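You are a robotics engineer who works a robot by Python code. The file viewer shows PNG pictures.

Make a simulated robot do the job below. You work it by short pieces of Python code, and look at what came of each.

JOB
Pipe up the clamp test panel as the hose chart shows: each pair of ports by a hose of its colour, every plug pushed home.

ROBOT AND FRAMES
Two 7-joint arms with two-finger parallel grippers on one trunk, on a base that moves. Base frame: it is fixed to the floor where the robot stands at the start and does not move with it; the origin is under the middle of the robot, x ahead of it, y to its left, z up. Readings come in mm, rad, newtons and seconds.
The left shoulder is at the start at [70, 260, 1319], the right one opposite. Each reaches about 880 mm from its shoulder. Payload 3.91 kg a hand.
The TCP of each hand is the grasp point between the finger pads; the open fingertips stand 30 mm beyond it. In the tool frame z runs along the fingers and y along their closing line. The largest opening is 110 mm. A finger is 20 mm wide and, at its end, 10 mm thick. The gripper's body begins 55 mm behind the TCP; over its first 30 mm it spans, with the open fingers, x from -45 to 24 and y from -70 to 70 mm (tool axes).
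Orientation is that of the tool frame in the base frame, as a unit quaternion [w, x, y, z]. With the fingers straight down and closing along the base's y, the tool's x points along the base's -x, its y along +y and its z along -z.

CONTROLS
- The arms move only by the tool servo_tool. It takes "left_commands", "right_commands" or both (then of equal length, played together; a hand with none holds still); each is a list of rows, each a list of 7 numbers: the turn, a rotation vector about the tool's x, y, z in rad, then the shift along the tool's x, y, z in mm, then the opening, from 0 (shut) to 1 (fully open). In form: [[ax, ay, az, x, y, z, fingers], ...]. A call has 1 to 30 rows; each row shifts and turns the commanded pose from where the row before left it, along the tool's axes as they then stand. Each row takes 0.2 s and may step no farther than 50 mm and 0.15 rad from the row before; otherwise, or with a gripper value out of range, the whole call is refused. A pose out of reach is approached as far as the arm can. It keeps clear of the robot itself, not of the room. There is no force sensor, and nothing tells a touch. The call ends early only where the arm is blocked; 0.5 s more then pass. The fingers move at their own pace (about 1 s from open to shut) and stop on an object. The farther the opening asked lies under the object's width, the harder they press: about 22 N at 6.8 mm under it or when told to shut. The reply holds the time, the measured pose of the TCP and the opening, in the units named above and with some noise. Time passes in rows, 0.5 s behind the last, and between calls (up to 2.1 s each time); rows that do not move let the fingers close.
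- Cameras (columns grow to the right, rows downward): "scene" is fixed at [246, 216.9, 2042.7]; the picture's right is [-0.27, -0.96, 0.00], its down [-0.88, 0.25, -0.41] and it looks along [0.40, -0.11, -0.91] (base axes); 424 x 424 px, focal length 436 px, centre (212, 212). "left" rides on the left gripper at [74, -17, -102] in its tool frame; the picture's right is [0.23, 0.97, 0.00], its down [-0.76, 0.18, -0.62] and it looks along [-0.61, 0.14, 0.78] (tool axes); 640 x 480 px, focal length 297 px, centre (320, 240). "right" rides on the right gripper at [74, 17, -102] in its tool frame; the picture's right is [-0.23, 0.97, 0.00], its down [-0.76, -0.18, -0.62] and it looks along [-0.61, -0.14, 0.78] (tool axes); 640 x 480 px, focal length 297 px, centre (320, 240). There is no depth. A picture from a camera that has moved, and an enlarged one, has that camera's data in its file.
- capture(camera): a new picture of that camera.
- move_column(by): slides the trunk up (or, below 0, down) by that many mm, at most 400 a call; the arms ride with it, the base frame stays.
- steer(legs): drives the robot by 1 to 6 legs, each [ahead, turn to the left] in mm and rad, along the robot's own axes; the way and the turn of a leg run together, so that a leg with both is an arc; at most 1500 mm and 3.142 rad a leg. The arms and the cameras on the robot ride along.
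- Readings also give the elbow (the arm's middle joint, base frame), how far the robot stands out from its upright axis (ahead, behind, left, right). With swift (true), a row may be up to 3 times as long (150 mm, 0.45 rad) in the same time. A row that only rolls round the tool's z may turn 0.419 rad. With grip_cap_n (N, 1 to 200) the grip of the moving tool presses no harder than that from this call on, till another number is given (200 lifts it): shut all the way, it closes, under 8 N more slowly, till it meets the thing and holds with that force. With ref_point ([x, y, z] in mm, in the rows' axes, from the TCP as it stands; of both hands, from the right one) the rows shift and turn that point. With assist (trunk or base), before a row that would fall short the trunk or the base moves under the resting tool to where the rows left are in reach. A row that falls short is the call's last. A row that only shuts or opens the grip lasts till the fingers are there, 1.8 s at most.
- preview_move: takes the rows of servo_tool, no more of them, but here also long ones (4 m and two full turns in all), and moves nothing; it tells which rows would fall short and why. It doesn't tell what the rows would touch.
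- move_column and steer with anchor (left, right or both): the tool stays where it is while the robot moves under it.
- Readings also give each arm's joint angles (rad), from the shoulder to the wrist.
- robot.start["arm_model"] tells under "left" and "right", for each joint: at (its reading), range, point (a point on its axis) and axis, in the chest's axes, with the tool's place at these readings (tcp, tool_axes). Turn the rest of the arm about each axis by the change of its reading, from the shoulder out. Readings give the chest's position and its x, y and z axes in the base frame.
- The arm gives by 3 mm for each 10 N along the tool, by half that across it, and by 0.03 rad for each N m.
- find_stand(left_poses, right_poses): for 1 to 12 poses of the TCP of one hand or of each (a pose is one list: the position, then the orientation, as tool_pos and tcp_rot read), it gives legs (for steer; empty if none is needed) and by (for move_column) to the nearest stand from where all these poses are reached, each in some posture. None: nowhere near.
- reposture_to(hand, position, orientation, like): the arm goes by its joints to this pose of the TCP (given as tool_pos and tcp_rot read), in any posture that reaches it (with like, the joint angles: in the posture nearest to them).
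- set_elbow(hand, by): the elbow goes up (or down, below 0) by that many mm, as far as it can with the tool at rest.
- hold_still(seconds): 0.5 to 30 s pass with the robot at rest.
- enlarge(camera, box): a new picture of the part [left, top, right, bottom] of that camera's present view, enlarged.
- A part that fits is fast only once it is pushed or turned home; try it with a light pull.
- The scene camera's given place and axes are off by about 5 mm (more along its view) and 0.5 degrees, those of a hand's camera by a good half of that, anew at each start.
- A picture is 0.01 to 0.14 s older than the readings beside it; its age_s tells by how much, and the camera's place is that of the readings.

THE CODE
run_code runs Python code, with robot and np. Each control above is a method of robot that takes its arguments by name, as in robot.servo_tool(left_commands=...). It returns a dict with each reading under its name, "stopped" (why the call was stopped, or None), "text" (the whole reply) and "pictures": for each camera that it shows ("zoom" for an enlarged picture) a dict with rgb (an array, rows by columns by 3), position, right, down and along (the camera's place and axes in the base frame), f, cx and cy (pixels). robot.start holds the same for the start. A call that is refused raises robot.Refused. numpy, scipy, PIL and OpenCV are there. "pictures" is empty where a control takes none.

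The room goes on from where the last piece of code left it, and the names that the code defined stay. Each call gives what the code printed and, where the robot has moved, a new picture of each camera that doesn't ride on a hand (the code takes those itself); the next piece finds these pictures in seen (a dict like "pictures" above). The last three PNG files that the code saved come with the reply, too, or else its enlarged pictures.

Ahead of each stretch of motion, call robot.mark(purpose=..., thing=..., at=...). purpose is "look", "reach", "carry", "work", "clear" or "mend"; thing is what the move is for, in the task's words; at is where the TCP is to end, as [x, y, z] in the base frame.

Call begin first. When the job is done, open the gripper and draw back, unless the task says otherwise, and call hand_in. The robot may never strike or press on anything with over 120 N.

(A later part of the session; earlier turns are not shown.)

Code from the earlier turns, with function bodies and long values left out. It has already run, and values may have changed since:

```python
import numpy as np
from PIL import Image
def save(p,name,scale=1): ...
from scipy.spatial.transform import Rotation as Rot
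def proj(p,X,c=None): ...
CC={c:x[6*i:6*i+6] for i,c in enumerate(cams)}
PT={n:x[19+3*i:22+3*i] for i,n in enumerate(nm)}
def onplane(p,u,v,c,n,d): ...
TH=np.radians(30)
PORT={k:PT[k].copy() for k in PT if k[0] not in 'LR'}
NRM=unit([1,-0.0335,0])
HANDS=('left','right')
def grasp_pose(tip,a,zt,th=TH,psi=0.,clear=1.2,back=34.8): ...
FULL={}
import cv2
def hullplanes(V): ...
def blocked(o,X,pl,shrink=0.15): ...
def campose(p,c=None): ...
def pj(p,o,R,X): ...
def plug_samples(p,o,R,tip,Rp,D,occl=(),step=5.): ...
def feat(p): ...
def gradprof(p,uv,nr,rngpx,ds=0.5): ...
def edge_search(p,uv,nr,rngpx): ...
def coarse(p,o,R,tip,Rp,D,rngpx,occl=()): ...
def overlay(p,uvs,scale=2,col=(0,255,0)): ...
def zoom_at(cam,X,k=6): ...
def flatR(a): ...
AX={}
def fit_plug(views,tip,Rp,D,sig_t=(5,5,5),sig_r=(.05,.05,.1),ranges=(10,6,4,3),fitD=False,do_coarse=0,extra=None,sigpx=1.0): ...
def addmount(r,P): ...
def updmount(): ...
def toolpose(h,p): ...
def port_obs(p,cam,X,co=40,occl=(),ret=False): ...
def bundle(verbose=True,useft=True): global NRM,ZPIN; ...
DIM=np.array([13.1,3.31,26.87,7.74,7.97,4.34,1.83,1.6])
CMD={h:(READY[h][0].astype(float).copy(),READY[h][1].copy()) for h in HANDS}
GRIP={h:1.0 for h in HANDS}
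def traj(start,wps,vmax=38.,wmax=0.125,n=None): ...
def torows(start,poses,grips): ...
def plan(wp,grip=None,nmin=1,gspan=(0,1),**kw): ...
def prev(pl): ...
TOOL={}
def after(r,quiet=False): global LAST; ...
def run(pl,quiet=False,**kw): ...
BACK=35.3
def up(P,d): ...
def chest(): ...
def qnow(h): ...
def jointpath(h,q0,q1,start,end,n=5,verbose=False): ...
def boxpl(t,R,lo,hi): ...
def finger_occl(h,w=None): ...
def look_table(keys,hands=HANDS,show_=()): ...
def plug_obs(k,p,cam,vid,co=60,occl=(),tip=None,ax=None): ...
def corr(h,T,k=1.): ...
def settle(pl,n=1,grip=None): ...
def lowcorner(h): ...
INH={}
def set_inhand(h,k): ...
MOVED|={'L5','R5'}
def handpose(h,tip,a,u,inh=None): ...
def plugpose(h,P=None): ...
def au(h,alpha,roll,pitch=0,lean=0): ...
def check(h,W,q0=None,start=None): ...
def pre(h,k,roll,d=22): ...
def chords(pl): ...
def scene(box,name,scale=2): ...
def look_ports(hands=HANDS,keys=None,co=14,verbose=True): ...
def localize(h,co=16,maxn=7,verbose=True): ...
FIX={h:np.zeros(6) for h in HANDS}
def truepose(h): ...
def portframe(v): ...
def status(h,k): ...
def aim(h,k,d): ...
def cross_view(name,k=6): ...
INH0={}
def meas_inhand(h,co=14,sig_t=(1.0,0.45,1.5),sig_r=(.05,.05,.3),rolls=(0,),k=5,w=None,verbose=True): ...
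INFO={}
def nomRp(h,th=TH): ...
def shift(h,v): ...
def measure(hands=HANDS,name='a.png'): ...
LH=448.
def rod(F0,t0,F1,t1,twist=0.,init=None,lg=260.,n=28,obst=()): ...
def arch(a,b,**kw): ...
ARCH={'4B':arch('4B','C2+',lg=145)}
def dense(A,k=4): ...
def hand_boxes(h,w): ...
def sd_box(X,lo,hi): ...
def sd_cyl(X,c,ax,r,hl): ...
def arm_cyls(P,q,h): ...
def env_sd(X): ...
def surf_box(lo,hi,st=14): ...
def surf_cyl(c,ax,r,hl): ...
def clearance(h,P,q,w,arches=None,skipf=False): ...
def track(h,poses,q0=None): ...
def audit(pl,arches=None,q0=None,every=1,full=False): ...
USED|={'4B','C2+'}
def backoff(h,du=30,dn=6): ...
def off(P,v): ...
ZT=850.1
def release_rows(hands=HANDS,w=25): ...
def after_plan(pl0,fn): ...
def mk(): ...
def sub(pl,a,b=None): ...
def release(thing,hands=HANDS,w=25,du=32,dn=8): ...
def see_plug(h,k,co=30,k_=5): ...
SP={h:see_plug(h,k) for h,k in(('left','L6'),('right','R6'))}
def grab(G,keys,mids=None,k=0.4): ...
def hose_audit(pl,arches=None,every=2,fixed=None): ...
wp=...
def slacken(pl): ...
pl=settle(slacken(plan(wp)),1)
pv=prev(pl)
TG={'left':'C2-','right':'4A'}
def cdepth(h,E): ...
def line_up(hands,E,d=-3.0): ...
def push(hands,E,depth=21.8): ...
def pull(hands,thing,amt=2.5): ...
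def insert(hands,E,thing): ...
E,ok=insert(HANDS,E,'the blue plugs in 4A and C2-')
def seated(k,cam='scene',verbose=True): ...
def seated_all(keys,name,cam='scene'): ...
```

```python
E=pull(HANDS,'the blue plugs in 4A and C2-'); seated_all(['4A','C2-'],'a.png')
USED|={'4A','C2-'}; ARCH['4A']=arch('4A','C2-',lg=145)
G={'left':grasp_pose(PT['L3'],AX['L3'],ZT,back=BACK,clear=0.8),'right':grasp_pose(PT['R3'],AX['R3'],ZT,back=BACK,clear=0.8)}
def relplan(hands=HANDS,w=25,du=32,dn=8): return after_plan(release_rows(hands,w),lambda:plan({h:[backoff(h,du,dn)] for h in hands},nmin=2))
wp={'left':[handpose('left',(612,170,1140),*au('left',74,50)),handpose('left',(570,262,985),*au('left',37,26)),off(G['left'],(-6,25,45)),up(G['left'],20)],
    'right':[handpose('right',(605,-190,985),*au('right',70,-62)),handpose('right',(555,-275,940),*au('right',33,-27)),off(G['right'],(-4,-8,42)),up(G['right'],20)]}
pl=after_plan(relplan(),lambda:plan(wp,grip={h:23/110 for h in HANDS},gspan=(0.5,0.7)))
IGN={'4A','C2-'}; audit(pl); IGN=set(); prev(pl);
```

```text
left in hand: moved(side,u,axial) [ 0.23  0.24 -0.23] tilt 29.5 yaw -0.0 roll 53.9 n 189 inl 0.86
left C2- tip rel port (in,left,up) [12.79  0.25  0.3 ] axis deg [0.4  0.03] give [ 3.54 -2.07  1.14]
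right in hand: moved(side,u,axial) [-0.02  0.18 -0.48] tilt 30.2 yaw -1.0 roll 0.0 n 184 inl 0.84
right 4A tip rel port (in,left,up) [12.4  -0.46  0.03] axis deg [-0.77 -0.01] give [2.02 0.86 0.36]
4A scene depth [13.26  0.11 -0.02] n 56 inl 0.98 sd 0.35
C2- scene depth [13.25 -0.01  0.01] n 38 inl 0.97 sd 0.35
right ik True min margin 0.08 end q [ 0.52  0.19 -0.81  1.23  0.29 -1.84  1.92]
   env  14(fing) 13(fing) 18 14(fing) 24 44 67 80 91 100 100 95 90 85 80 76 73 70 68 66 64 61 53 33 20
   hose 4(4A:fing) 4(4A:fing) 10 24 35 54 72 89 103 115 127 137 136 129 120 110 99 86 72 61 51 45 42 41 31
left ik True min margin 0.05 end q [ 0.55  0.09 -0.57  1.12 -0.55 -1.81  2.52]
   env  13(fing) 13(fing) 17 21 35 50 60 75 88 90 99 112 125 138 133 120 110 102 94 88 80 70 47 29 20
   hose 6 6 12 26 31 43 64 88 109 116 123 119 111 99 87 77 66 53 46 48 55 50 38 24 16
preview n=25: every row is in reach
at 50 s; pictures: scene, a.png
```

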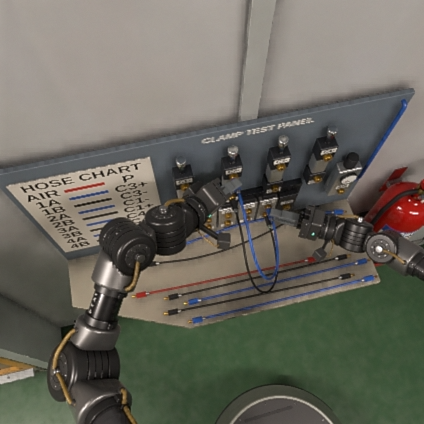

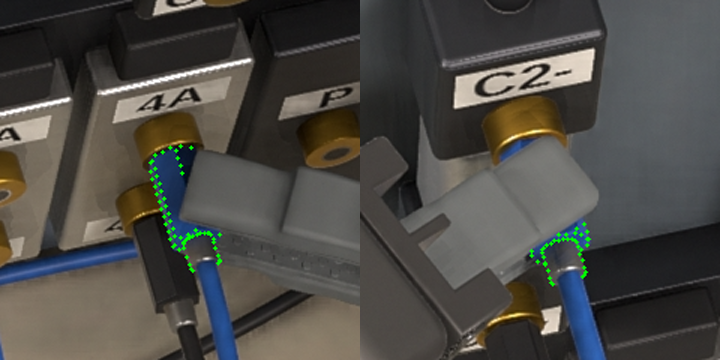

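```python
def reach(wp,thing,keys,w=23):
    global SP
    pl=settle(plan(wp,grip={h:w/110 for h in wp},gspan=(0.5,0.7)),1); pv=prev(pl)
    if 'every row' not in pv['text']: raise RuntimeError('out of reach')
    h0=list(wp)[0]; robot.mark(purpose='reach',thing=thing,at=G[h0][0].tolist()); run(pl)
    SP={h:see_plug(h,keys[h]) for h in keys}
    Image.fromarray(np.hstack([SP[h][2] for h in keys])).save('a.png')
release('plugs in 4A and C2-')
reach(wp,'plugs of the black hose for 3B and C4-',{'left':'L3','right':'R3'}); scene([130,130,370,370],'c.png');
```

```text
preview n=22: every row is in reach
t 56.6 stopped None trunk 1419.1
  left [547.94 213.55 902.31] err [-0.43 -2.05  0.43] [0.16 0.11 0.22] w 23.3 q [ 0.56  0.07 -0.53  1.09 -0.68 -1.82  2.62]
  right [ 533.82 -243.2   900.55] err [-1.2   1.51 -1.33] [-0.12  0.09 -0.06] w 23.3 q [ 0.52  0.18 -0.8   1.23  0.27 -1.84  1.93]
L3 seen [549.29 256.41 856.95] d [-0.31 -0.81  0.03] yaw 0.1 n 240 inl 0.91
R3 seen [ 533.61 -286.05  856.43] d [-0.12  0.29 -0.48] yaw -0.1 n 259 inl 0.81
at 57 s; pictures: scene, a.png, c.png
```

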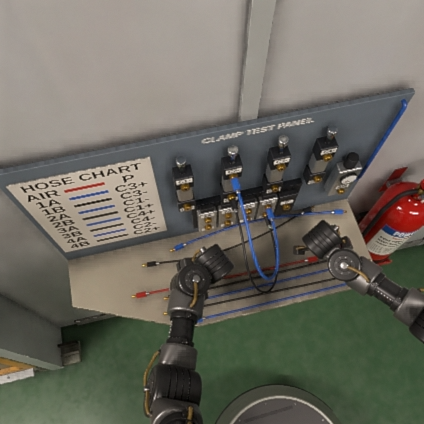

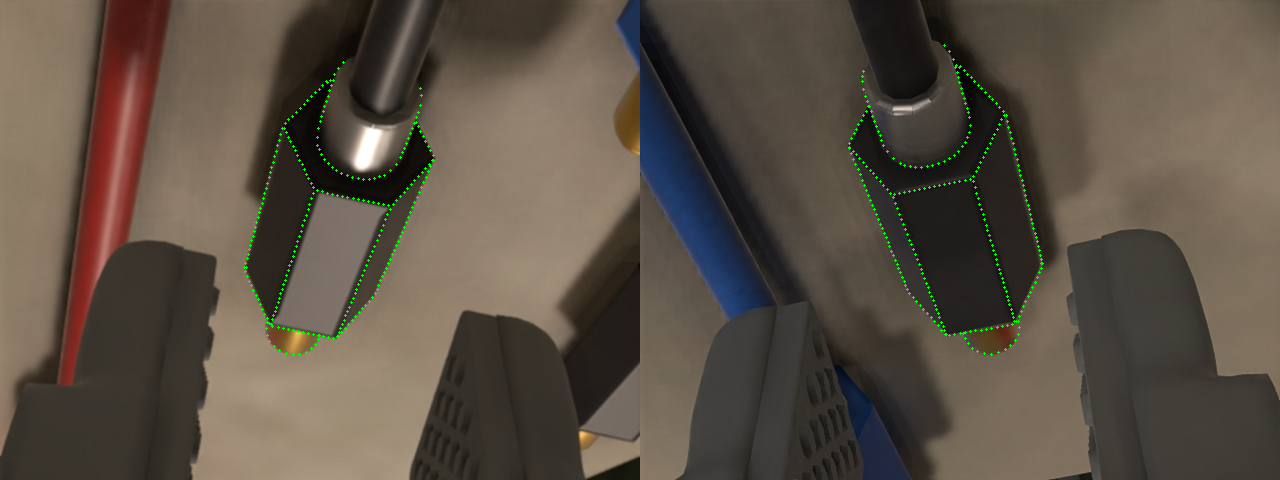

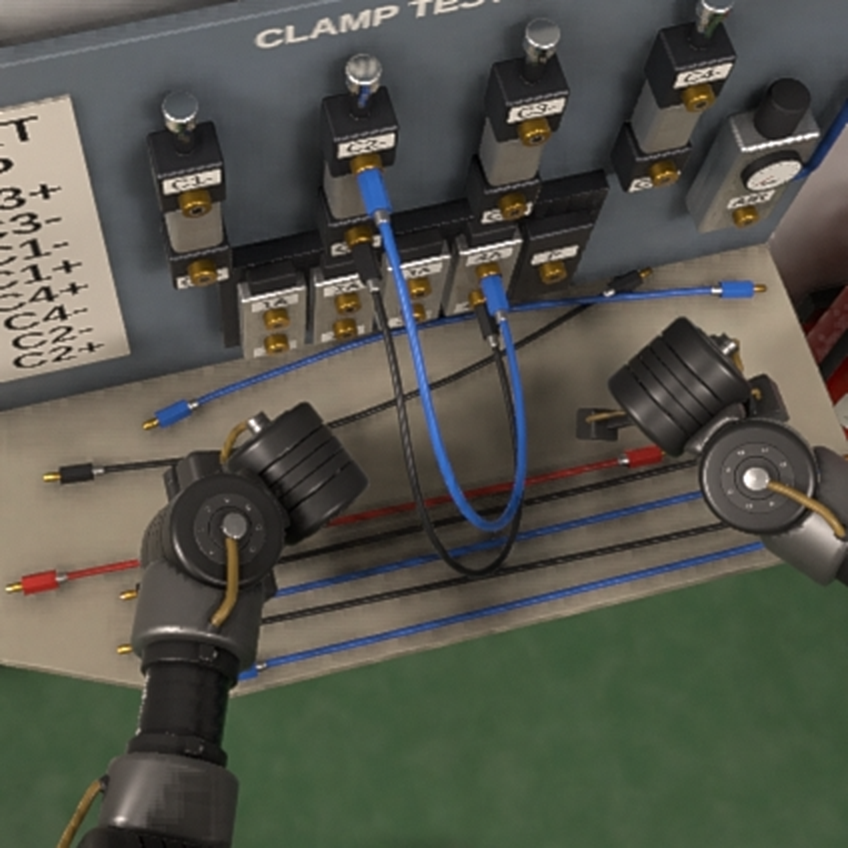

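```python
G={'left':off(grasp_pose(SP['left'][0],AX['L3'],ZT,back=BACK,clear=0.8),(-1,0,0)),'right':grasp_pose(SP['right'][0],AX['R3'],ZT,back=BACK,clear=0.8)}
GRIP.update(left=22/110,right=22.5/110)
grab(G,{'left':'L3','right':'R3'},mids={'left':(0,0,13),'right':(0,0,13)},k=0.3)
wp={'left':[off(CMD['left'],(-5,2,18)),handpose('left',(538,262,900),*au('left',16,14,-6)),handpose('left',(540,235,915),*au('left',42,38,-10)),handpose('left',(565,165,935),*au('left',70,64,-5)),handpose('left',(600,70,955),*au('left',87,82)),handpose('left',(632,0,960),*au('left',91,88)),pre('left','3B',88,14)],
    'right':[off(CMD['right'],(-5,3,18)),handpose('right',(522,-275,900),*au('right',16,-10,-6)),handpose('right',(525,-268,925),*au('right',42,-28,-10)),handpose('right',(550,-250,985),*au('right',68,-46,-5)),handpose('right',(590,-215,1105),*au('right',85,-58)),handpose('right',(625,-183,1198),*au('right',89,-60)),pre('right','C4-',-60,14)]}
pl=slacken(plan(wp)); audit(pl,every=2); sh=hose_audit(pl); prev(pl);
```

```text
t 58.5 stopped None trunk 1419.1
  left [547.62 213.71 882.52] err [ 0.43 -1.7   0.77] [0.15 0.17 0.28] w 14.3 q [ 0.58  0.08 -0.59  1.02 -0.65 -1.75  2.64]
  right [ 535.84 -244.03  881.88] err [ 0.58  0.85 -0.4 ] [-0.1   0.02 -0.11] w 14.3 q [ 0.52  0.16 -0.8   1.16  0.27 -1.78  1.93]
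left corner above table 1.4 tip [-24.11   0.3   43.62]
left in hand: moved(side,u,axial) [ 0.04  0.18 -0.76] tilt 30.6 yaw 0.3 roll 0.8 n 168 inl 0.93
right corner above table 0.8 tip [-23.88   0.3   42.72]
right in hand: moved(side,u,axial) [-0.36  0.03 -0.43] tilt 31.0 yaw -0.2 roll 59.9 n 187 inl 0.77
slack added [2, 3, 4, 5, 7, 10, 15, 19, 24, 27, 29, 31, 32, 33, 32, 29, 23, 14, 3, 0, 0, 0]
left ik True min margin 0.17 end q [ 0.66  0.26 -1.25  0.89  0.07  0.59  2.29]
   env  19 40 46 51 56 61 67 74 69 61 45
   hose 18 54 49 70 89 106 117 110 93 68 30
right ik True min margin 0.03 end q [ 0.69  0.56 -0.21  1.79 -1.26 -0.25  2.36]
   env  19 39 47 56 68 87 113 119 98 83 44
   hose 28 44 68 104 133 157 155 146 161 192 202
0: chord 445 mid(536,-12,854) low 1 arch 874B own 58
2: chord 443 mid(504,-6,877) low 24 arch 684B own 59
4: chord 436 mid(476,-6,889) low 36 arch 644B own 60
6: chord 425 mid(448,-9,902) low 49 arch 664B own 60
8: chord 409 mid(426,-15,914) low 62 arch 714B own 60
10: chord 391 mid(414,-23,925) low 73 arch 734B own 61
12: chord 369 mid(407,-35,936) low 80 arch 714B own 61
14: chord 345 mid(407,-49,959) low 91 arch 604B own 62
16: chord 323 mid(417,-69,994) low 101 arch 364B own 62
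18: chord 309 mid(433,-92,1036) low 105 arch 14B own 61
20: chord 301 mid(463,-105,1066) low 106 arch 184B own 61
21: chord 301 mid(476,-104,1069) low 106 arch 234A own 61
preview n=22: every row is in reach
at 59 s; pictures: scene, a.png
```

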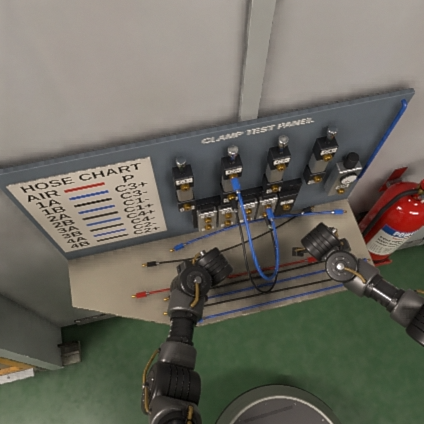

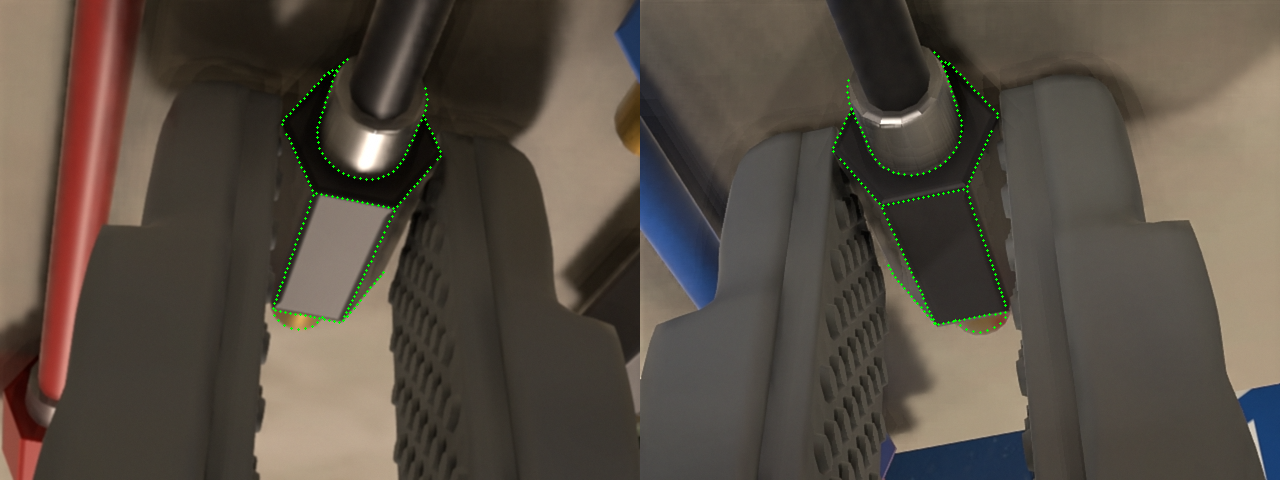

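```python
for h in HANDS:
    wp[h][0]=up(wp[h][0],5); wp[h][1]=up(wp[h][1],8); wp[h][2]=up(wp[h][2],5)
wp['right'][-3:]=[handpose('right',(590,-215,1105),*au('right',85,-62)),handpose('right',(625,-183,1198),*au('right',89,-66)),pre('right','C4-',-66,14)]
def views():
    Image.fromarray(np.hstack([FULL[h]['rgb'] for h in HANDS]).astype(np.uint8)).save('b.png'); scene([130,130,370,370],'c.png')
def carry(wp,thing,hands=HANDS,**kw):
    global E
    pl=plan(wp,**kw); pl=settle(slacken(pl) if len(wp)==2 else pl,1); pv=prev(pl)
    if 'every row' not in pv['text']: raise RuntimeError('out of reach')
    robot.mark(purpose='carry',thing=thing,at=wp[hands[0]][-1][0].tolist()); run(pl); E=measure(hands); views()
TG={'left':'3B','right':'C4-'}
carry(wp,'black hose to ports 3B and C4-')
```

```text
slack added [2, 3, 4, 5, 7, 10, 14, 19, 23, 27, 30, 31, 32, 32, 32, 29, 23, 14, 3, 0, 0, 0]
preview n=23: every row is in reach
t 64.0 stopped None trunk 1419.1
  left [617.52  13.79 960.85] err [-0.4  -1.64 -0.14] [0.1  0.03 0.23] w 14.3 q [ 0.65  0.26 -1.25  0.91  0.07  0.58  2.29]
  right [ 611.47 -196.6  1220.95] err [-0.54  1.27 -0.54] [-0.02 -0.02  0.09] w 14.3 q [ 0.64  0.55 -0.16  1.77 -1.21 -0.18  2.33]
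left in hand: moved(side,u,axial) [-0.32 -0.49 -0.13] tilt 29.9 yaw 0.4 roll 0.5 n 168 inl 0.73
left 3B tip rel port (in,left,up) [-13.94  -1.36   0.48] axis deg [ 0.89 -0.08] give [-0.35 -1.66 -0.14]
right in hand: moved(side,u,axial) [-0.19  0.03 -0.41] tilt 30.9 yaw -0.8 roll 0.3 n 177 inl 0.84
right C4- tip rel port (in,left,up) [-14.65   0.52   0.16] axis deg [-0.26 -0.36] give [-0.57  1.26 -0.54]
at 65 s; pictures: scene, a.png, b.png, c.png
```

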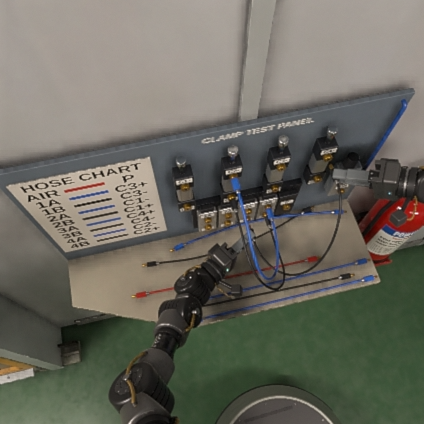

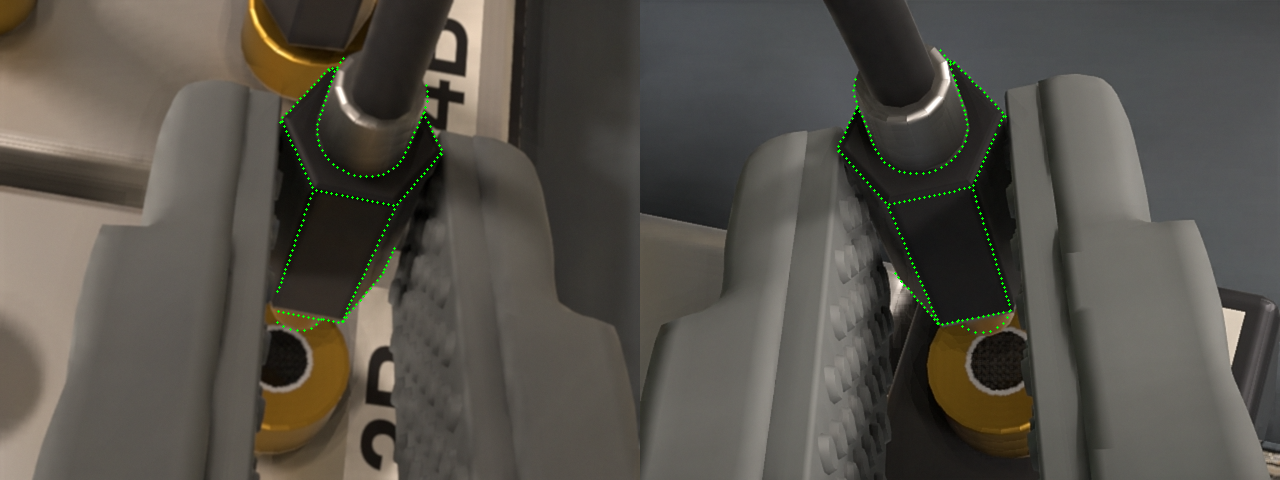

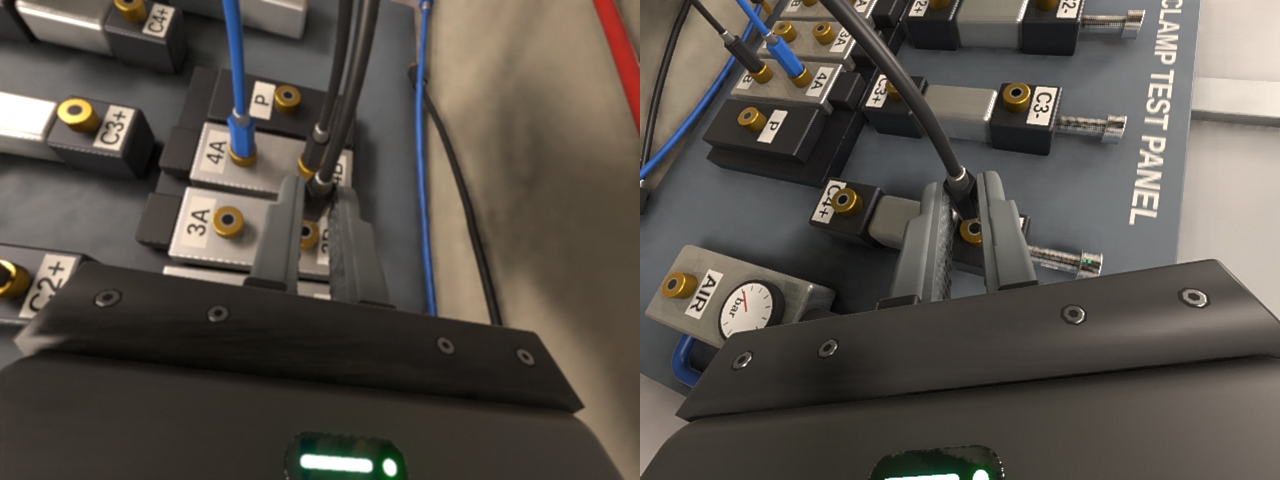

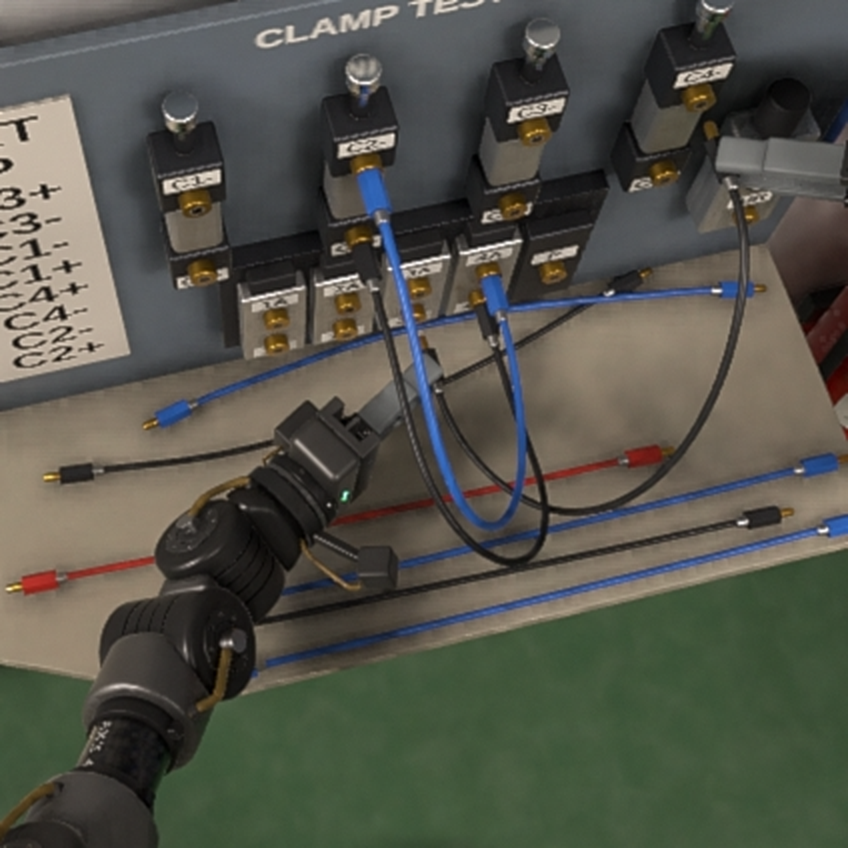

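```python
def insert(hands,E,thing):
    robot.mark(purpose='work',thing='push home '+thing,at=aim(hands[0],TG[hands[0]],13.5)[0].tolist())
    print('-- line up'); E=line_up(hands,E)
    if any(np.hypot(*E[h][1:])>1.5 or INFO[h]['inl']<0.6 for h in hands): print('NOT ALIGNED'); return E,False
    print('-- push'); E=push(hands,E)
    seated_all([TG[h] for h in hands],'c.png')
    if any(E[h][0]<12.0 or portframe(TOOL[h][0]-CMD[h][0])[0]>-7 for h in hands): print('NOT HOME'); return E,False
    D={h:E[h][0] for h in hands}
    print('-- pull'); E=pull(hands,thing); seated_all([TG[h] for h in hands],'c.png'); return E,all(E[h][0]>D[h]-0.8 for h in hands)
E,ok=insert(HANDS,E,'the black plugs in 3B and C4-'); print(ok)
```

```text
-- line up
left in hand: moved(side,u,axial) [-0.02  0.12  0.09] tilt 29.8 yaw 0.3 roll 0.5 n 174 inl 0.9
left 3B tip rel port (in,left,up) [-3.74  1.18 -0.03] axis deg [-0.05 -0.  ] give [-1.27 -0.99  1.4 ]
right in hand: moved(side,u,axial) [-0.19  0.57  0.07] tilt 30.0 yaw -0.4 roll 0.5 n 179 inl 0.88
right C4- tip rel port (in,left,up) [-1.66 -0.01 -0.54] axis deg [-0.85  0.39] give [1.15 1.46 0.06]
-- push
left in hand: moved(side,u,axial) [ 0.21 -0.04 -0.14] tilt 30.3 yaw 0.7 roll 59.9 n 172 inl 0.83
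left 3B tip rel port (in,left,up) [13.1   0.04  0.01] axis deg [-1.19 -0.44] give [-7.14 -0.48  2.49]
right in hand: moved(side,u,axial) [-0.11  0.52 -0.19] tilt 30.3 yaw -0.5 roll 0.6 n 177 inl 0.86
right C4- tip rel port (in,left,up) [12.87 -0.03  0.06] axis deg [ 0.33 -0.24] give [-8.25  0.55  0.7 ]
3B scene depth [13.61  0.02 -0.  ] n 32 inl 0.94 sd 0.46
C4- scene depth [13.03  0.04 -0.02] n 46 inl 1.0 sd 0.33
-- pull
left in hand: moved(side,u,axial) [ 0.19 -0.   -0.21] tilt 30.3 yaw 0.7 roll 59.9 n 176 inl 0.85
left 3B tip rel port (in,left,up) [12.85  0.18 -0.04] axis deg [-0.37 -0.57] give [ 1.72 -1.88 -0.29]
right in hand: moved(side,u,axial) [-0.11  0.5  -0.22] tilt 30.3 yaw -0.5 roll 0.6 n 171 inl 0.87
right C4- tip rel port (in,left,up) [12.59 -0.1   0.13] axis deg [-0.46  0.11] give [1.92 1.19 0.19]
3B scene depth [13.52  0.01 -0.  ] n 29 inl 1.0 sd 0.44
C4- scene depth [12.98  0.06 -0.03] n 45 inl 0.91 sd 0.34
True
at 69 s; pictures: scene, a.png, c.png
```

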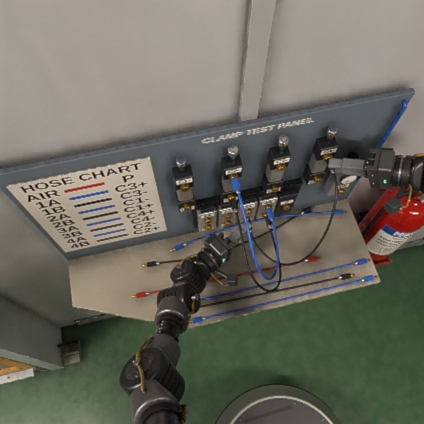

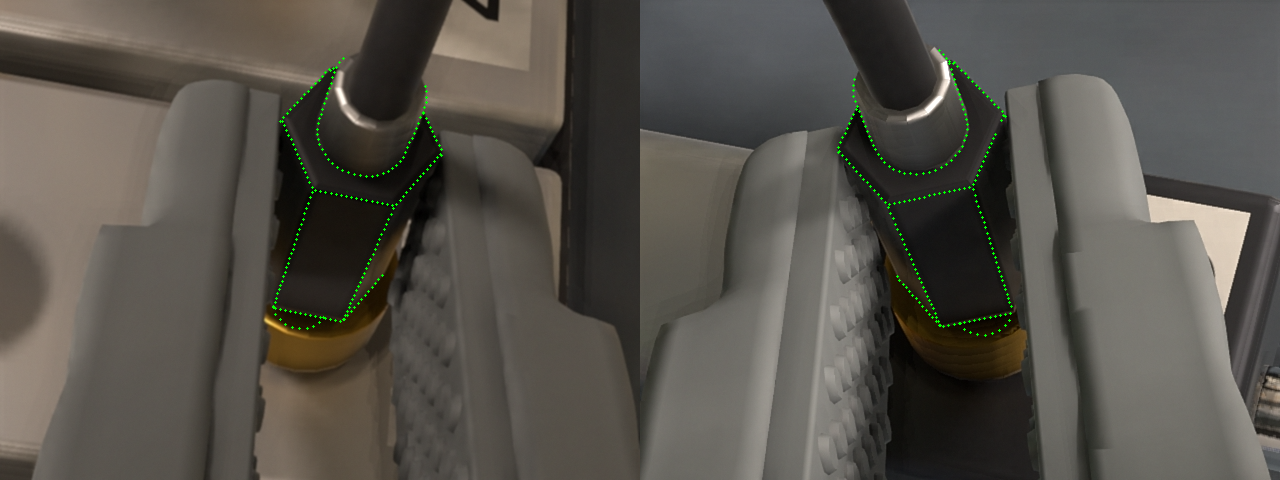

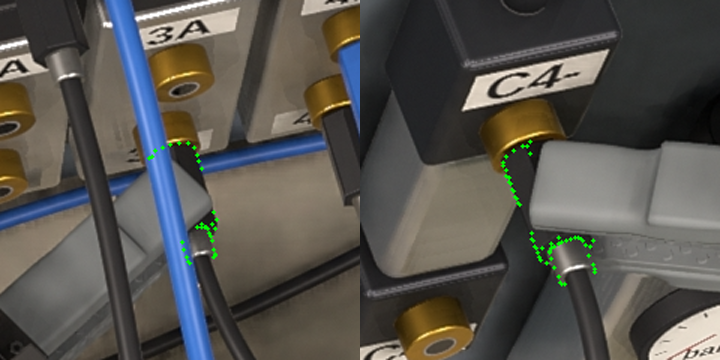

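```python
USED|={'3B','C4-'}; ARCH['3B']=arch('3B','C4-',lg=145)
def show_arches(name,box=[130,130,370,370],extra=()):
    z=scene(box,name); im=np.array(Image.open(name))
    for A in list(ARCH.values())+list(extra):
        for u in proj(z,A,CC['scene']): cv2.circle(im,(int(u[0]*2),int(u[1]*2)),2,(0,255,0),-1)
    Image.fromarray(im).save(name)
show_arches('a.png')
G={'left':grasp_pose(PT['L2'],AX['L2'],ZT,back=BACK,clear=0.8),'right':grasp_pose(PT['R2'],AX['R2'],ZT,back=BACK,clear=0.8)}
wp={'left':[handpose('left',(605,125,955),*au('left',72,64)),handpose('left',(550,215,935),*au('left',36,30)),off(G['left'],(-6,22,38)),off(G['left'],(0,6,20))],
    'right':[handpose('right',(600,-290,1130),*au('right',74,-56)),handpose('right',(540,-335,975),*au('right',37,-30)),off(G['right'],(-4,-8,42)),up(G['right'],20)]}
pl=after_plan(relplan(),lambda:plan(wp,grip={h:23/110 for h in HANDS},gspan=(0.5,0.7)))
IGN={'3B','C4-'}; audit(pl); IGN=set(); prev(pl);
```

```text
right ik True min margin 0.07 end q [ 0.4   0.28 -0.61  1.4  -0.05 -1.86  2.11]
   env  13(fing) 13(fing) 18 23 35 61 69 83 90 93 100 106 107 105 105 104 96 90 85 81 76 70 57 33 20
   hose 4(3B:fing) 4(3B:fing) 9 23 28 44 67 91 110 123 127 128 129 125 117 108 95 81 68 60 48 30 17 20 21
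left ik True min margin 0.03 end q [ 0.57  0.09 -1.04  1.18  0.59 -1.89  1.77]
   env  14(fing) 14(fing) 17 14(fing) 24 44 62 76 82 80 79 77 75 73 71 69 68 67 65 63 61 57 49 30 20
   hose 4(3B:fing) 4(3B:fing) 10 24 36 58 73 82 86 87 88 87 84 78 70 60 47 32 16 11 17 5 -5(4B:w6) -15(4B:w6) -21(4B:w6)
preview n=25: every row is in reach
at 69 s; pictures: scene, a.png
```

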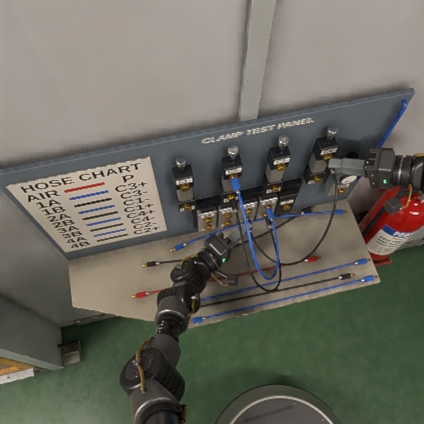

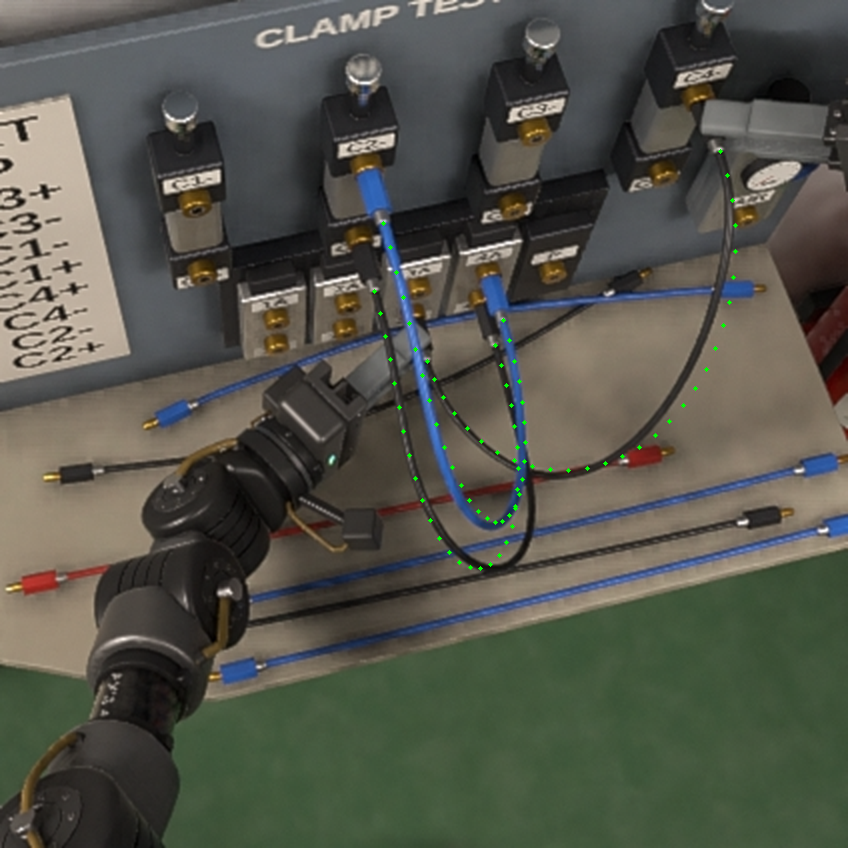

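```python
THH={'left':np.radians(25),'right':TH}
def gp(h,tip,a,clear=0.8): return grasp_pose(tip,a,ZT,th=THH[h],back=BACK+(0.7 if THH[h]<0.5 else 0),clear=clear)
def grab(G,keys,mids=None,k=0.3):
    wp={}
    for h in G:
        T=corr(h,G[h],k); wp[h]=([off(T,mids[h])] if mids and h in mids else [])+[T]
    pl=settle(plan(wp,nmin=4),1); pl=settle(pl,1,grip={h:0. for h in G}); run(pl)
    ims=[]
    for h in G:
        t,R=TOOL[h]; tip=(SP[h][0]*[1,1,0]+[0,0,ZPIN]-t)@R; tip[1]=0.2; INH0[h]=(tip,nomRp(h,THH[h])); print(h,'corner above table',round(lowcorner(h)[2]-ZT,1),'tip',tip)
        ims.append(meas_inhand(h,rolls=(0,.2,-.2),sig_t=(1,0.5,1.0))); INH0[h]=INH[h]; MOVED.add(keys[h])
    Image.fromarray(np.hstack(ims)).save('a.png')
G={'left':gp('left',PT['L2'],AX['L2']),'right':gp('right',PT['R2'],AX['R2'])}
wp={'left':[handpose('left',(605,125,955),*au('left',72,64)),handpose('left',(555,218,932),*au('left',36,30)),off(G['left'],(-2,24,34)),off(G['left'],(0,7,19))],
    'right':[handpose('right',(600,-290,1130),*au('right',74,-56)),handpose('right',(540,-335,975),*au('right',37,-30)),off(G['right'],(-4,-8,42)),up(G['right'],20)]}
pl=after_plan(relplan(),lambda:plan(wp,grip={h:23/110 for h in HANDS},gspan=(0.5,0.7)))
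IGN={'3B','C4-'}; audit({'left':pl['left']}); IGN=set(); pv=prev(pl)
if 'every row' in pv['text']:
    release('plugs in 3B and C4-')
    reach(wp,'plugs of the blue hose for 3A and C4+',{'left':'L2','right':'R2'}); scene([130,130,370,370],'c.png')
```

```text
left ik True min margin 0.09 end q [ 0.53  0.1  -0.93  1.23  0.58 -1.86  1.72]
   env  14(fing) 14(fing) 17 14(fing) 24 45 62 76 82 80 78 76 74 71 69 67 65 63 61 59 57 53 45 28 19
   hose 4(3B:fing) 4(3B:fing) 10 24 36 58 73 82 86 87 88 87 84 79 71 62 49 34 20 16 21 18 11 0(4B:w6) -9(4B:w6)
preview n=25: every row is in reach
preview n=22: every row is in reach
t 75.5 stopped None trunk 1417.6
  left [520.81 175.98 902.82] err [-0.8   0.29  1.5 ] [0.02 0.18 0.08] w 23.8 q [ 0.53  0.1  -0.93  1.24  0.57 -1.86  1.73]
  right [ 508.34 -291.31  903.11] err [0.19 2.75 1.23] [-0.05  0.12  0.2 ] w 22.6 q [ 0.43  0.29 -0.72  1.4   0.19 -1.86  1.94]
L2 seen [522.14 208.12 857.31] d [-0.64 -0.17  0.48] yaw 0.2 n 244 inl 0.82
R2 seen [ 506.03 -334.38  857.3 ] d [-0.98  1.3   0.42] yaw -0.2 n 268 inl 0.81
at 75 s; pictures: scene, a.png, c.png
```

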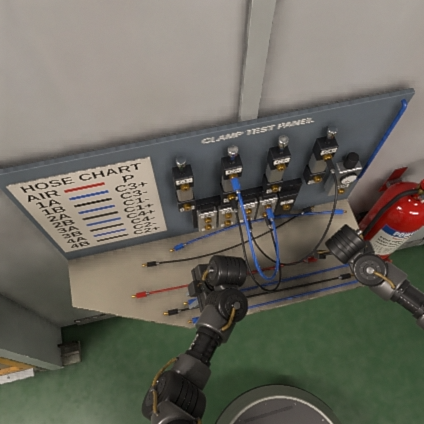

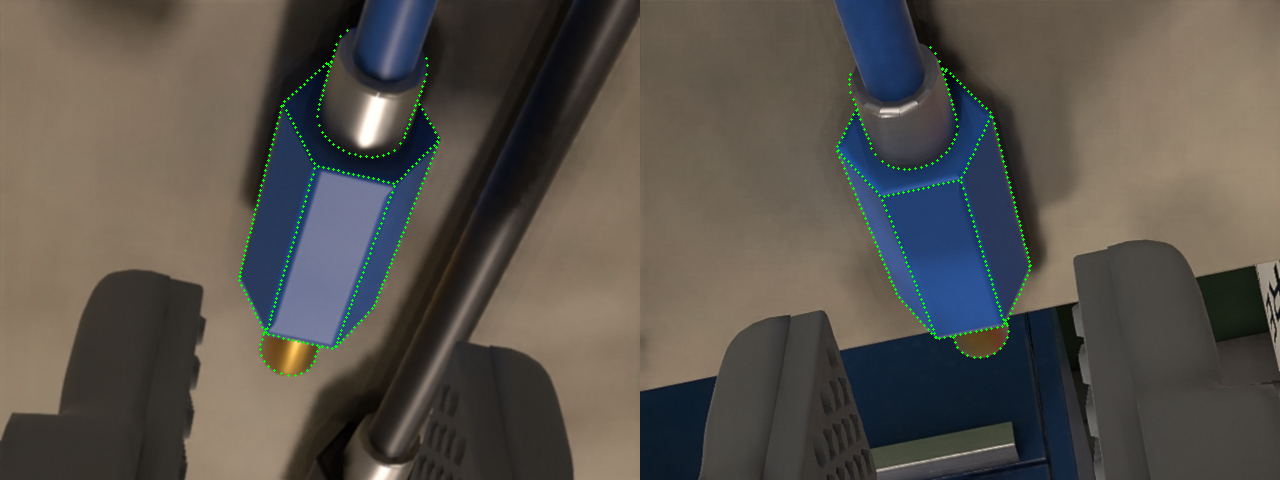

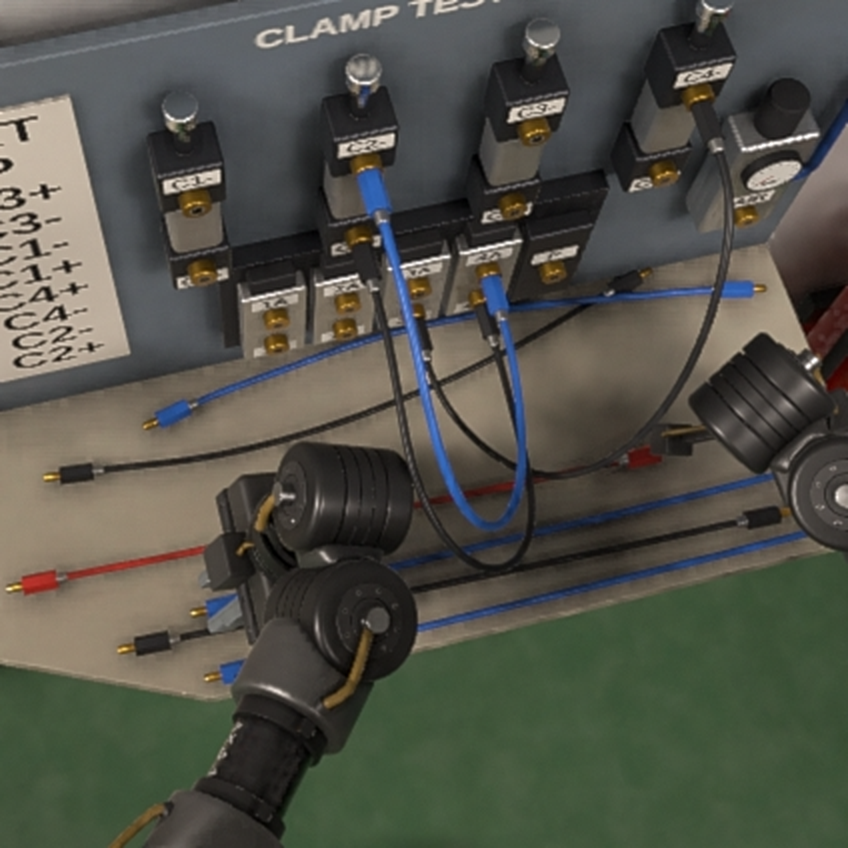

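```python
z=zoom_at('left',PT['L2']-22*AX['L2'],5); save(z,'a.png',2)
aL=AX['L2']; wL=np.cross(aL,[0,0,1]); tipL=SP['left'][0]
print(wL)
for uv in [(612,0),(545,130),(480,255),(400,425)]:
    for zz in(853.2,855,856.8):
        X=onplane(z,*uv,CC['left'],[0,0,1],zz); print(uv,zz,'along',((X-tipL)@aL).round(1),'side',((X-tipL)@wL).round(1))
for s in(0,-20,-36,-50): 
    X=tipL+s*aL; print(s,(np.cross(PT['L1']-X,AX['L1'])[2]).round(1))
```

```text
[ 1.   -0.03  0.  ]
(612, 0) 853.2 along -56.5 side -18.5
(612, 0) 855 along -58.0 side -17.9
(612, 0) 856.8 along -59.4 side -17.4
(545, 130) 853.2 along -40.1 side -18.1
(545, 130) 855 along -41.8 side -17.6
(545, 130) 856.8 along -43.5 side -17.0
(480, 255) 853.2 along -20.5 side -17.6
(480, 255) 855 along -22.6 side -17.0
(480, 255) 856.8 along -24.6 side -16.5
(400, 425) 853.2 along 14.4 side -17.7
(400, 425) 855 along 11.9 side -17.1
(400, 425) 856.8 along 9.3 side -16.6
0 -15.9
-20 -16.5
-36 -17.0
-50 -17.4
at 75 s; pictures: a.png
```

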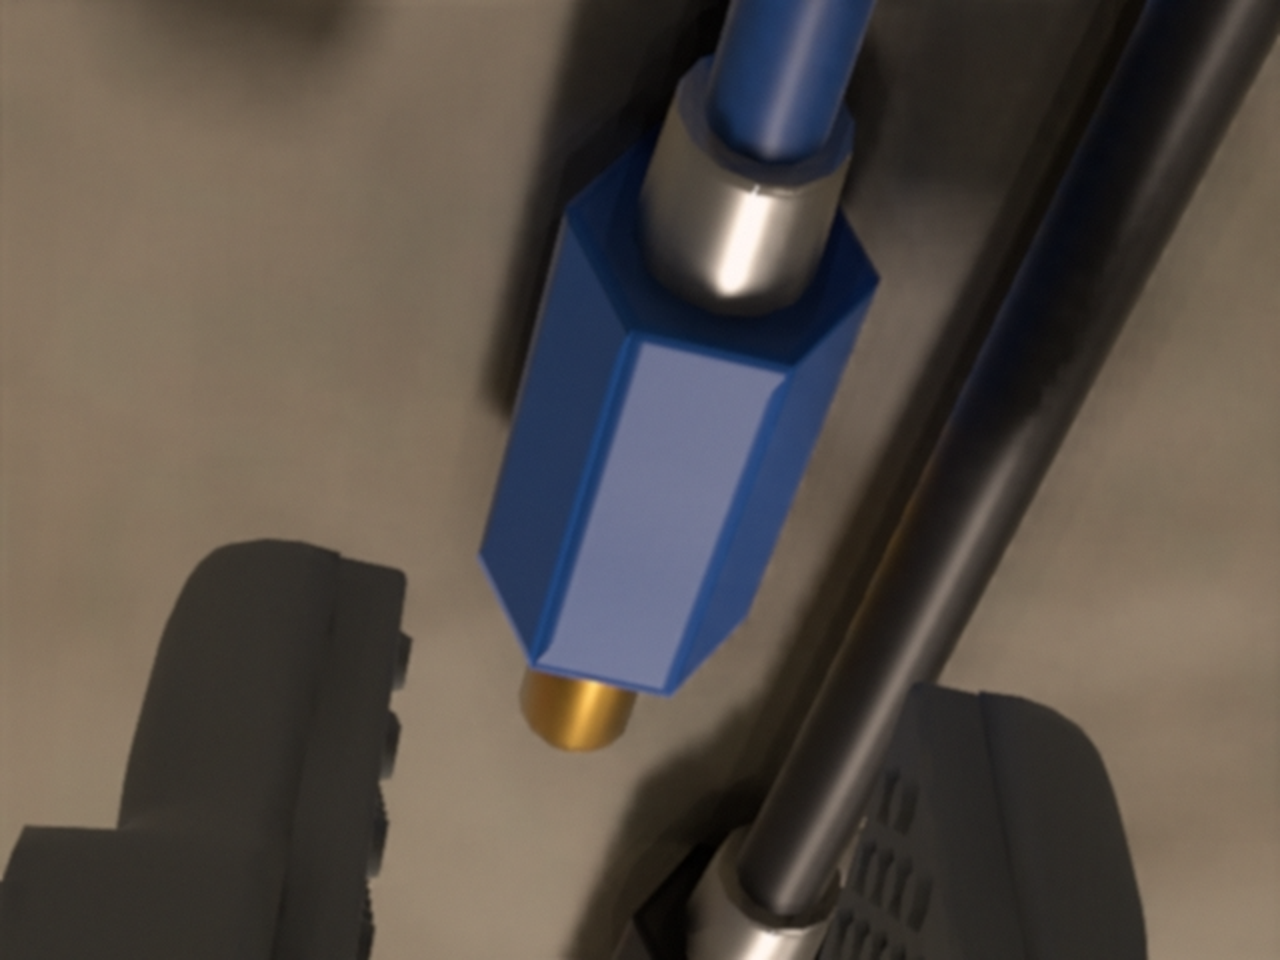

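```python
G={h:gp(h,SP[h][0],AX[k]) for h,k in(('left','L2'),('right','R2'))}
TL=corr('left',G['left'],0.3);TR=corr('right',G['right'],0.3)
Lp_=[off(TL,(2,2,15)),off(TL,(2.5,0,10)),off(TL,(2.5,0,8.6)),off(TL,(7,0,8.6)),off(TL,(11.5,0,8.6)),off(TL,(11.5,0,8.6)),off(TL,(9.5,0,5)),off(TL,(9,0,1.5)),off(TL,(9,0,0)),off(TL,(9,0,0))]
Rp_=[up(TR,d) for d in(17,14,11,8,5.5,3.5,2,.8,0,0)]
run({'left':(Lp_,np.full(10,23/110)),'right':(Rp_,np.full(10,23/110))})
PT['L2']=PT['L2']+[6,0,0]
SP={h:see_plug(h,k,co=50) for h,k in(('left','L2'),('right','R2'))}
for h in HANDS: print(lowcorner(h)[2]-ZT,(SP[h][0]-TOOL[h][0])@TOOL[h][1],SP[h][1]@TOOL[h][1])
Image.fromarray(np.hstack([SP[h][2] for h in HANDS])).save('a.png')
```

```text
t 77.7 stopped None trunk 1417.6
  left [529.91 167.5  881.19] err [-0.3  -0.93 -0.68] [-0.03  0.19  0.13] w 23.8 q [ 0.53  0.04 -0.89  1.11  0.56 -1.77  1.72]
  right [ 505.87 -291.78  882.3 ] err [-1.24  1.8   0.79] [-0.04  0.03  0.28] w 22.6 q [ 0.41  0.28 -0.73  1.34  0.2  -1.8   1.95]
L2 seen [528.42 206.81 855.68] d [-0.36 -1.48 -1.16] yaw -1.8 n 248 inl 0.88
R2 seen [ 505.49 -334.32  857.49] d [-1.52  1.36  0.61] yaw -0.3 n 255 inl 0.84
-0.33037073399896144 [-24.81   2.52  39.69] [-0.91 -0.03  0.42]
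1.2253296870202348 [-24.42   0.61  42.76] [-0.87 -0.01  0.5 ]
at 78 s; pictures: scene, a.png
```

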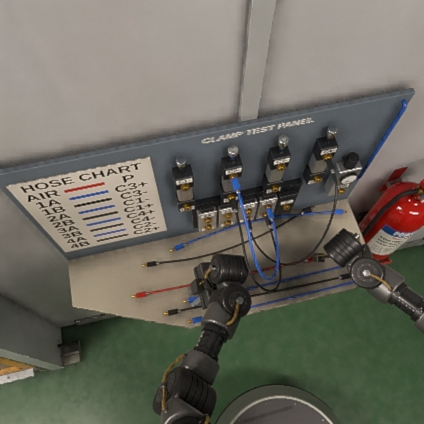

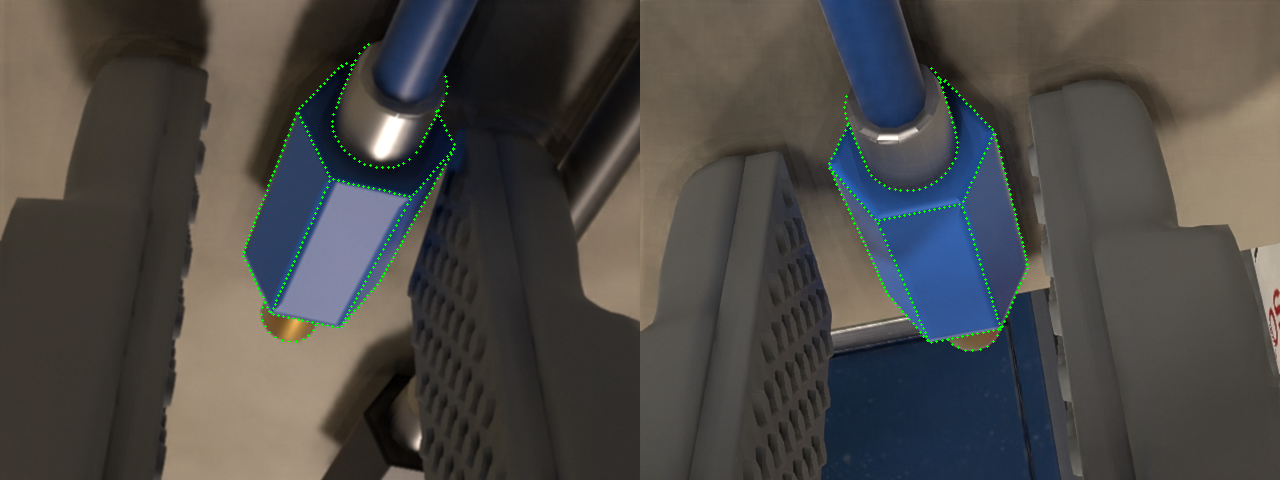

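```python
def close_on(keys):
    pri={}
    for h in keys: t,R=TOOL[h]; tip=(SP[h][0]-t)@R; tip[1]=0.2; pri[h]=tip
    run({h:([CMD[h]],np.array([0.])) for h in keys}); ims=[]
    for h in keys:
        INH0[h]=(pri[h],nomRp(h,THH[h])); ims.append(meas_inhand(h,rolls=(0,.2,-.2),sig_t=(1,0.5,1.0))); INH0[h]=INH[h]; MOVED.add(keys[h])
    Image.fromarray(np.hstack(ims)).save('a.png')
close_on({'left':'L2','right':'R2'})
wp={'left':[off(CMD['left'],(-4,8,18)),handpose('left',(520,232,902),*au('left',16,14,-6)),handpose('left',(528,205,925),*au('left',42,38,-8)),handpose('left',(555,135,965),*au('left',70,66,-3)),handpose('left',(595,55,1000),*au('left',87,86)),handpose('left',(632,-3,1008),*au('left',91,92)),pre('left','3A',92,14)],
    'right':[off(CMD['right'],(-5,10,18)),handpose('right',(498,-305,905),*au('right',16,-10,-6)),handpose('right',(510,-288,935),*au('right',42,-32,-8)),handpose('right',(545,-255,995),*au('right',68,-58,-3)),handpose('right',(590,-210,1070),*au('right',85,-78)),handpose('right',(625,-181,1108),*au('right',89,-85)),pre('right','C4+',-85,14)]}
pl=slacken(plan(wp)); audit(pl,every=2); sh=hose_audit(pl); prev(pl);
IGN={'3A','C4+'}; audit({'left':([pre('left','3A',92,-13)],[.2]),'right':([pre('right','C4+',-85,-13)],[.2])},q0={h:[.6,.4,-.9,1.2,0,.4,2.2] for h in HANDS}); IGN=set()
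```

```text
t 78.2 stopped None trunk 1417.6
  left [529.7  167.09 882.02] err [-0.51 -1.35  0.15] [0.03 0.17 0.1 ] w 14.1 q [ 0.53  0.04 -0.89  1.11  0.56 -1.77  1.72]
  right [ 508.15 -291.71  881.07] err [ 1.03  1.88 -0.44] [ 0.03  0.02 -0.04] w 14.0 q [ 0.42  0.28 -0.73  1.33  0.2  -1.8   1.95]
left in hand: moved(side,u,axial) [-0.1   0.13  0.39] tilt 26.4 yaw 0.0 roll 0.9 n 164 inl 0.93
right in hand: moved(side,u,axial) [-0.27  0.27 -0.15] tilt 30.4 yaw -0.3 roll 59.9 n 174 inl 0.87
slack added [2, 3, 5, 6, 7, 8, 9, 10, 11, 11, 10, 7, 3, 0, 0, 0, 0, 0, 0, 0, 0, 0]
left ik True min margin 0.15 end q [ 0.56  0.12 -0.43  0.84 -0.86  0.43  1.62]
   env  18 40 48 55 64 75 87 97 100 70 24
   hose -10(4B:w6) 28 30 58 83 104 104 94 70 50 21
right ik True min margin 0.12 end q [ 0.4   0.43 -0.09  1.46 -1.01  0.17  1.98]
   env  16 42 52 62 73 89 109 130 115 92 46
   hose 14 29 64 97 116 122 126 126 100 70 56
0: chord 445 mid(514,-55,853) low 0 arch 914B own 59
2: chord 443 mid(483,-38,879) low 26 arch 724B own 60
4: chord 436 mid(456,-35,893) low 40 arch 694B own 60
6: chord 425 mid(433,-36,906) low 53 arch 714B own 60
8: chord 411 mid(415,-39,918) low 71 arch 744B own 61
10: chord 395 mid(404,-44,930) low 85 arch 734B own 61
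12: chord 375 mid(400,-52,943) low 97 arch 674B own 61
14: chord 350 mid(396,-61,956) low 108 arch 594B own 61
16: chord 309 mid(394,-71,973) low 121 arch 404B own 61
18: chord 247 mid(402,-91,994) low 130 arch 14B own 59
20: chord 198 mid(431,-108,1012) low 135 arch 184B own 56
21: chord 196 mid(444,-109,1013) low 135 arch 213B own 56
preview n=22: every row is in reach
left ik True min margin 0.63 end q [ 0.72  0.23 -1.08  0.84 -0.19  0.68  2.21]
   env  12(fing2)
   hose 18
right ik True min margin 0.62 end q [ 0.67  0.74 -0.91  1.44 -0.28  0.42  2.38]
   env  14(fing)
   hose 62
at 78 s; pictures: scene, a.png
```

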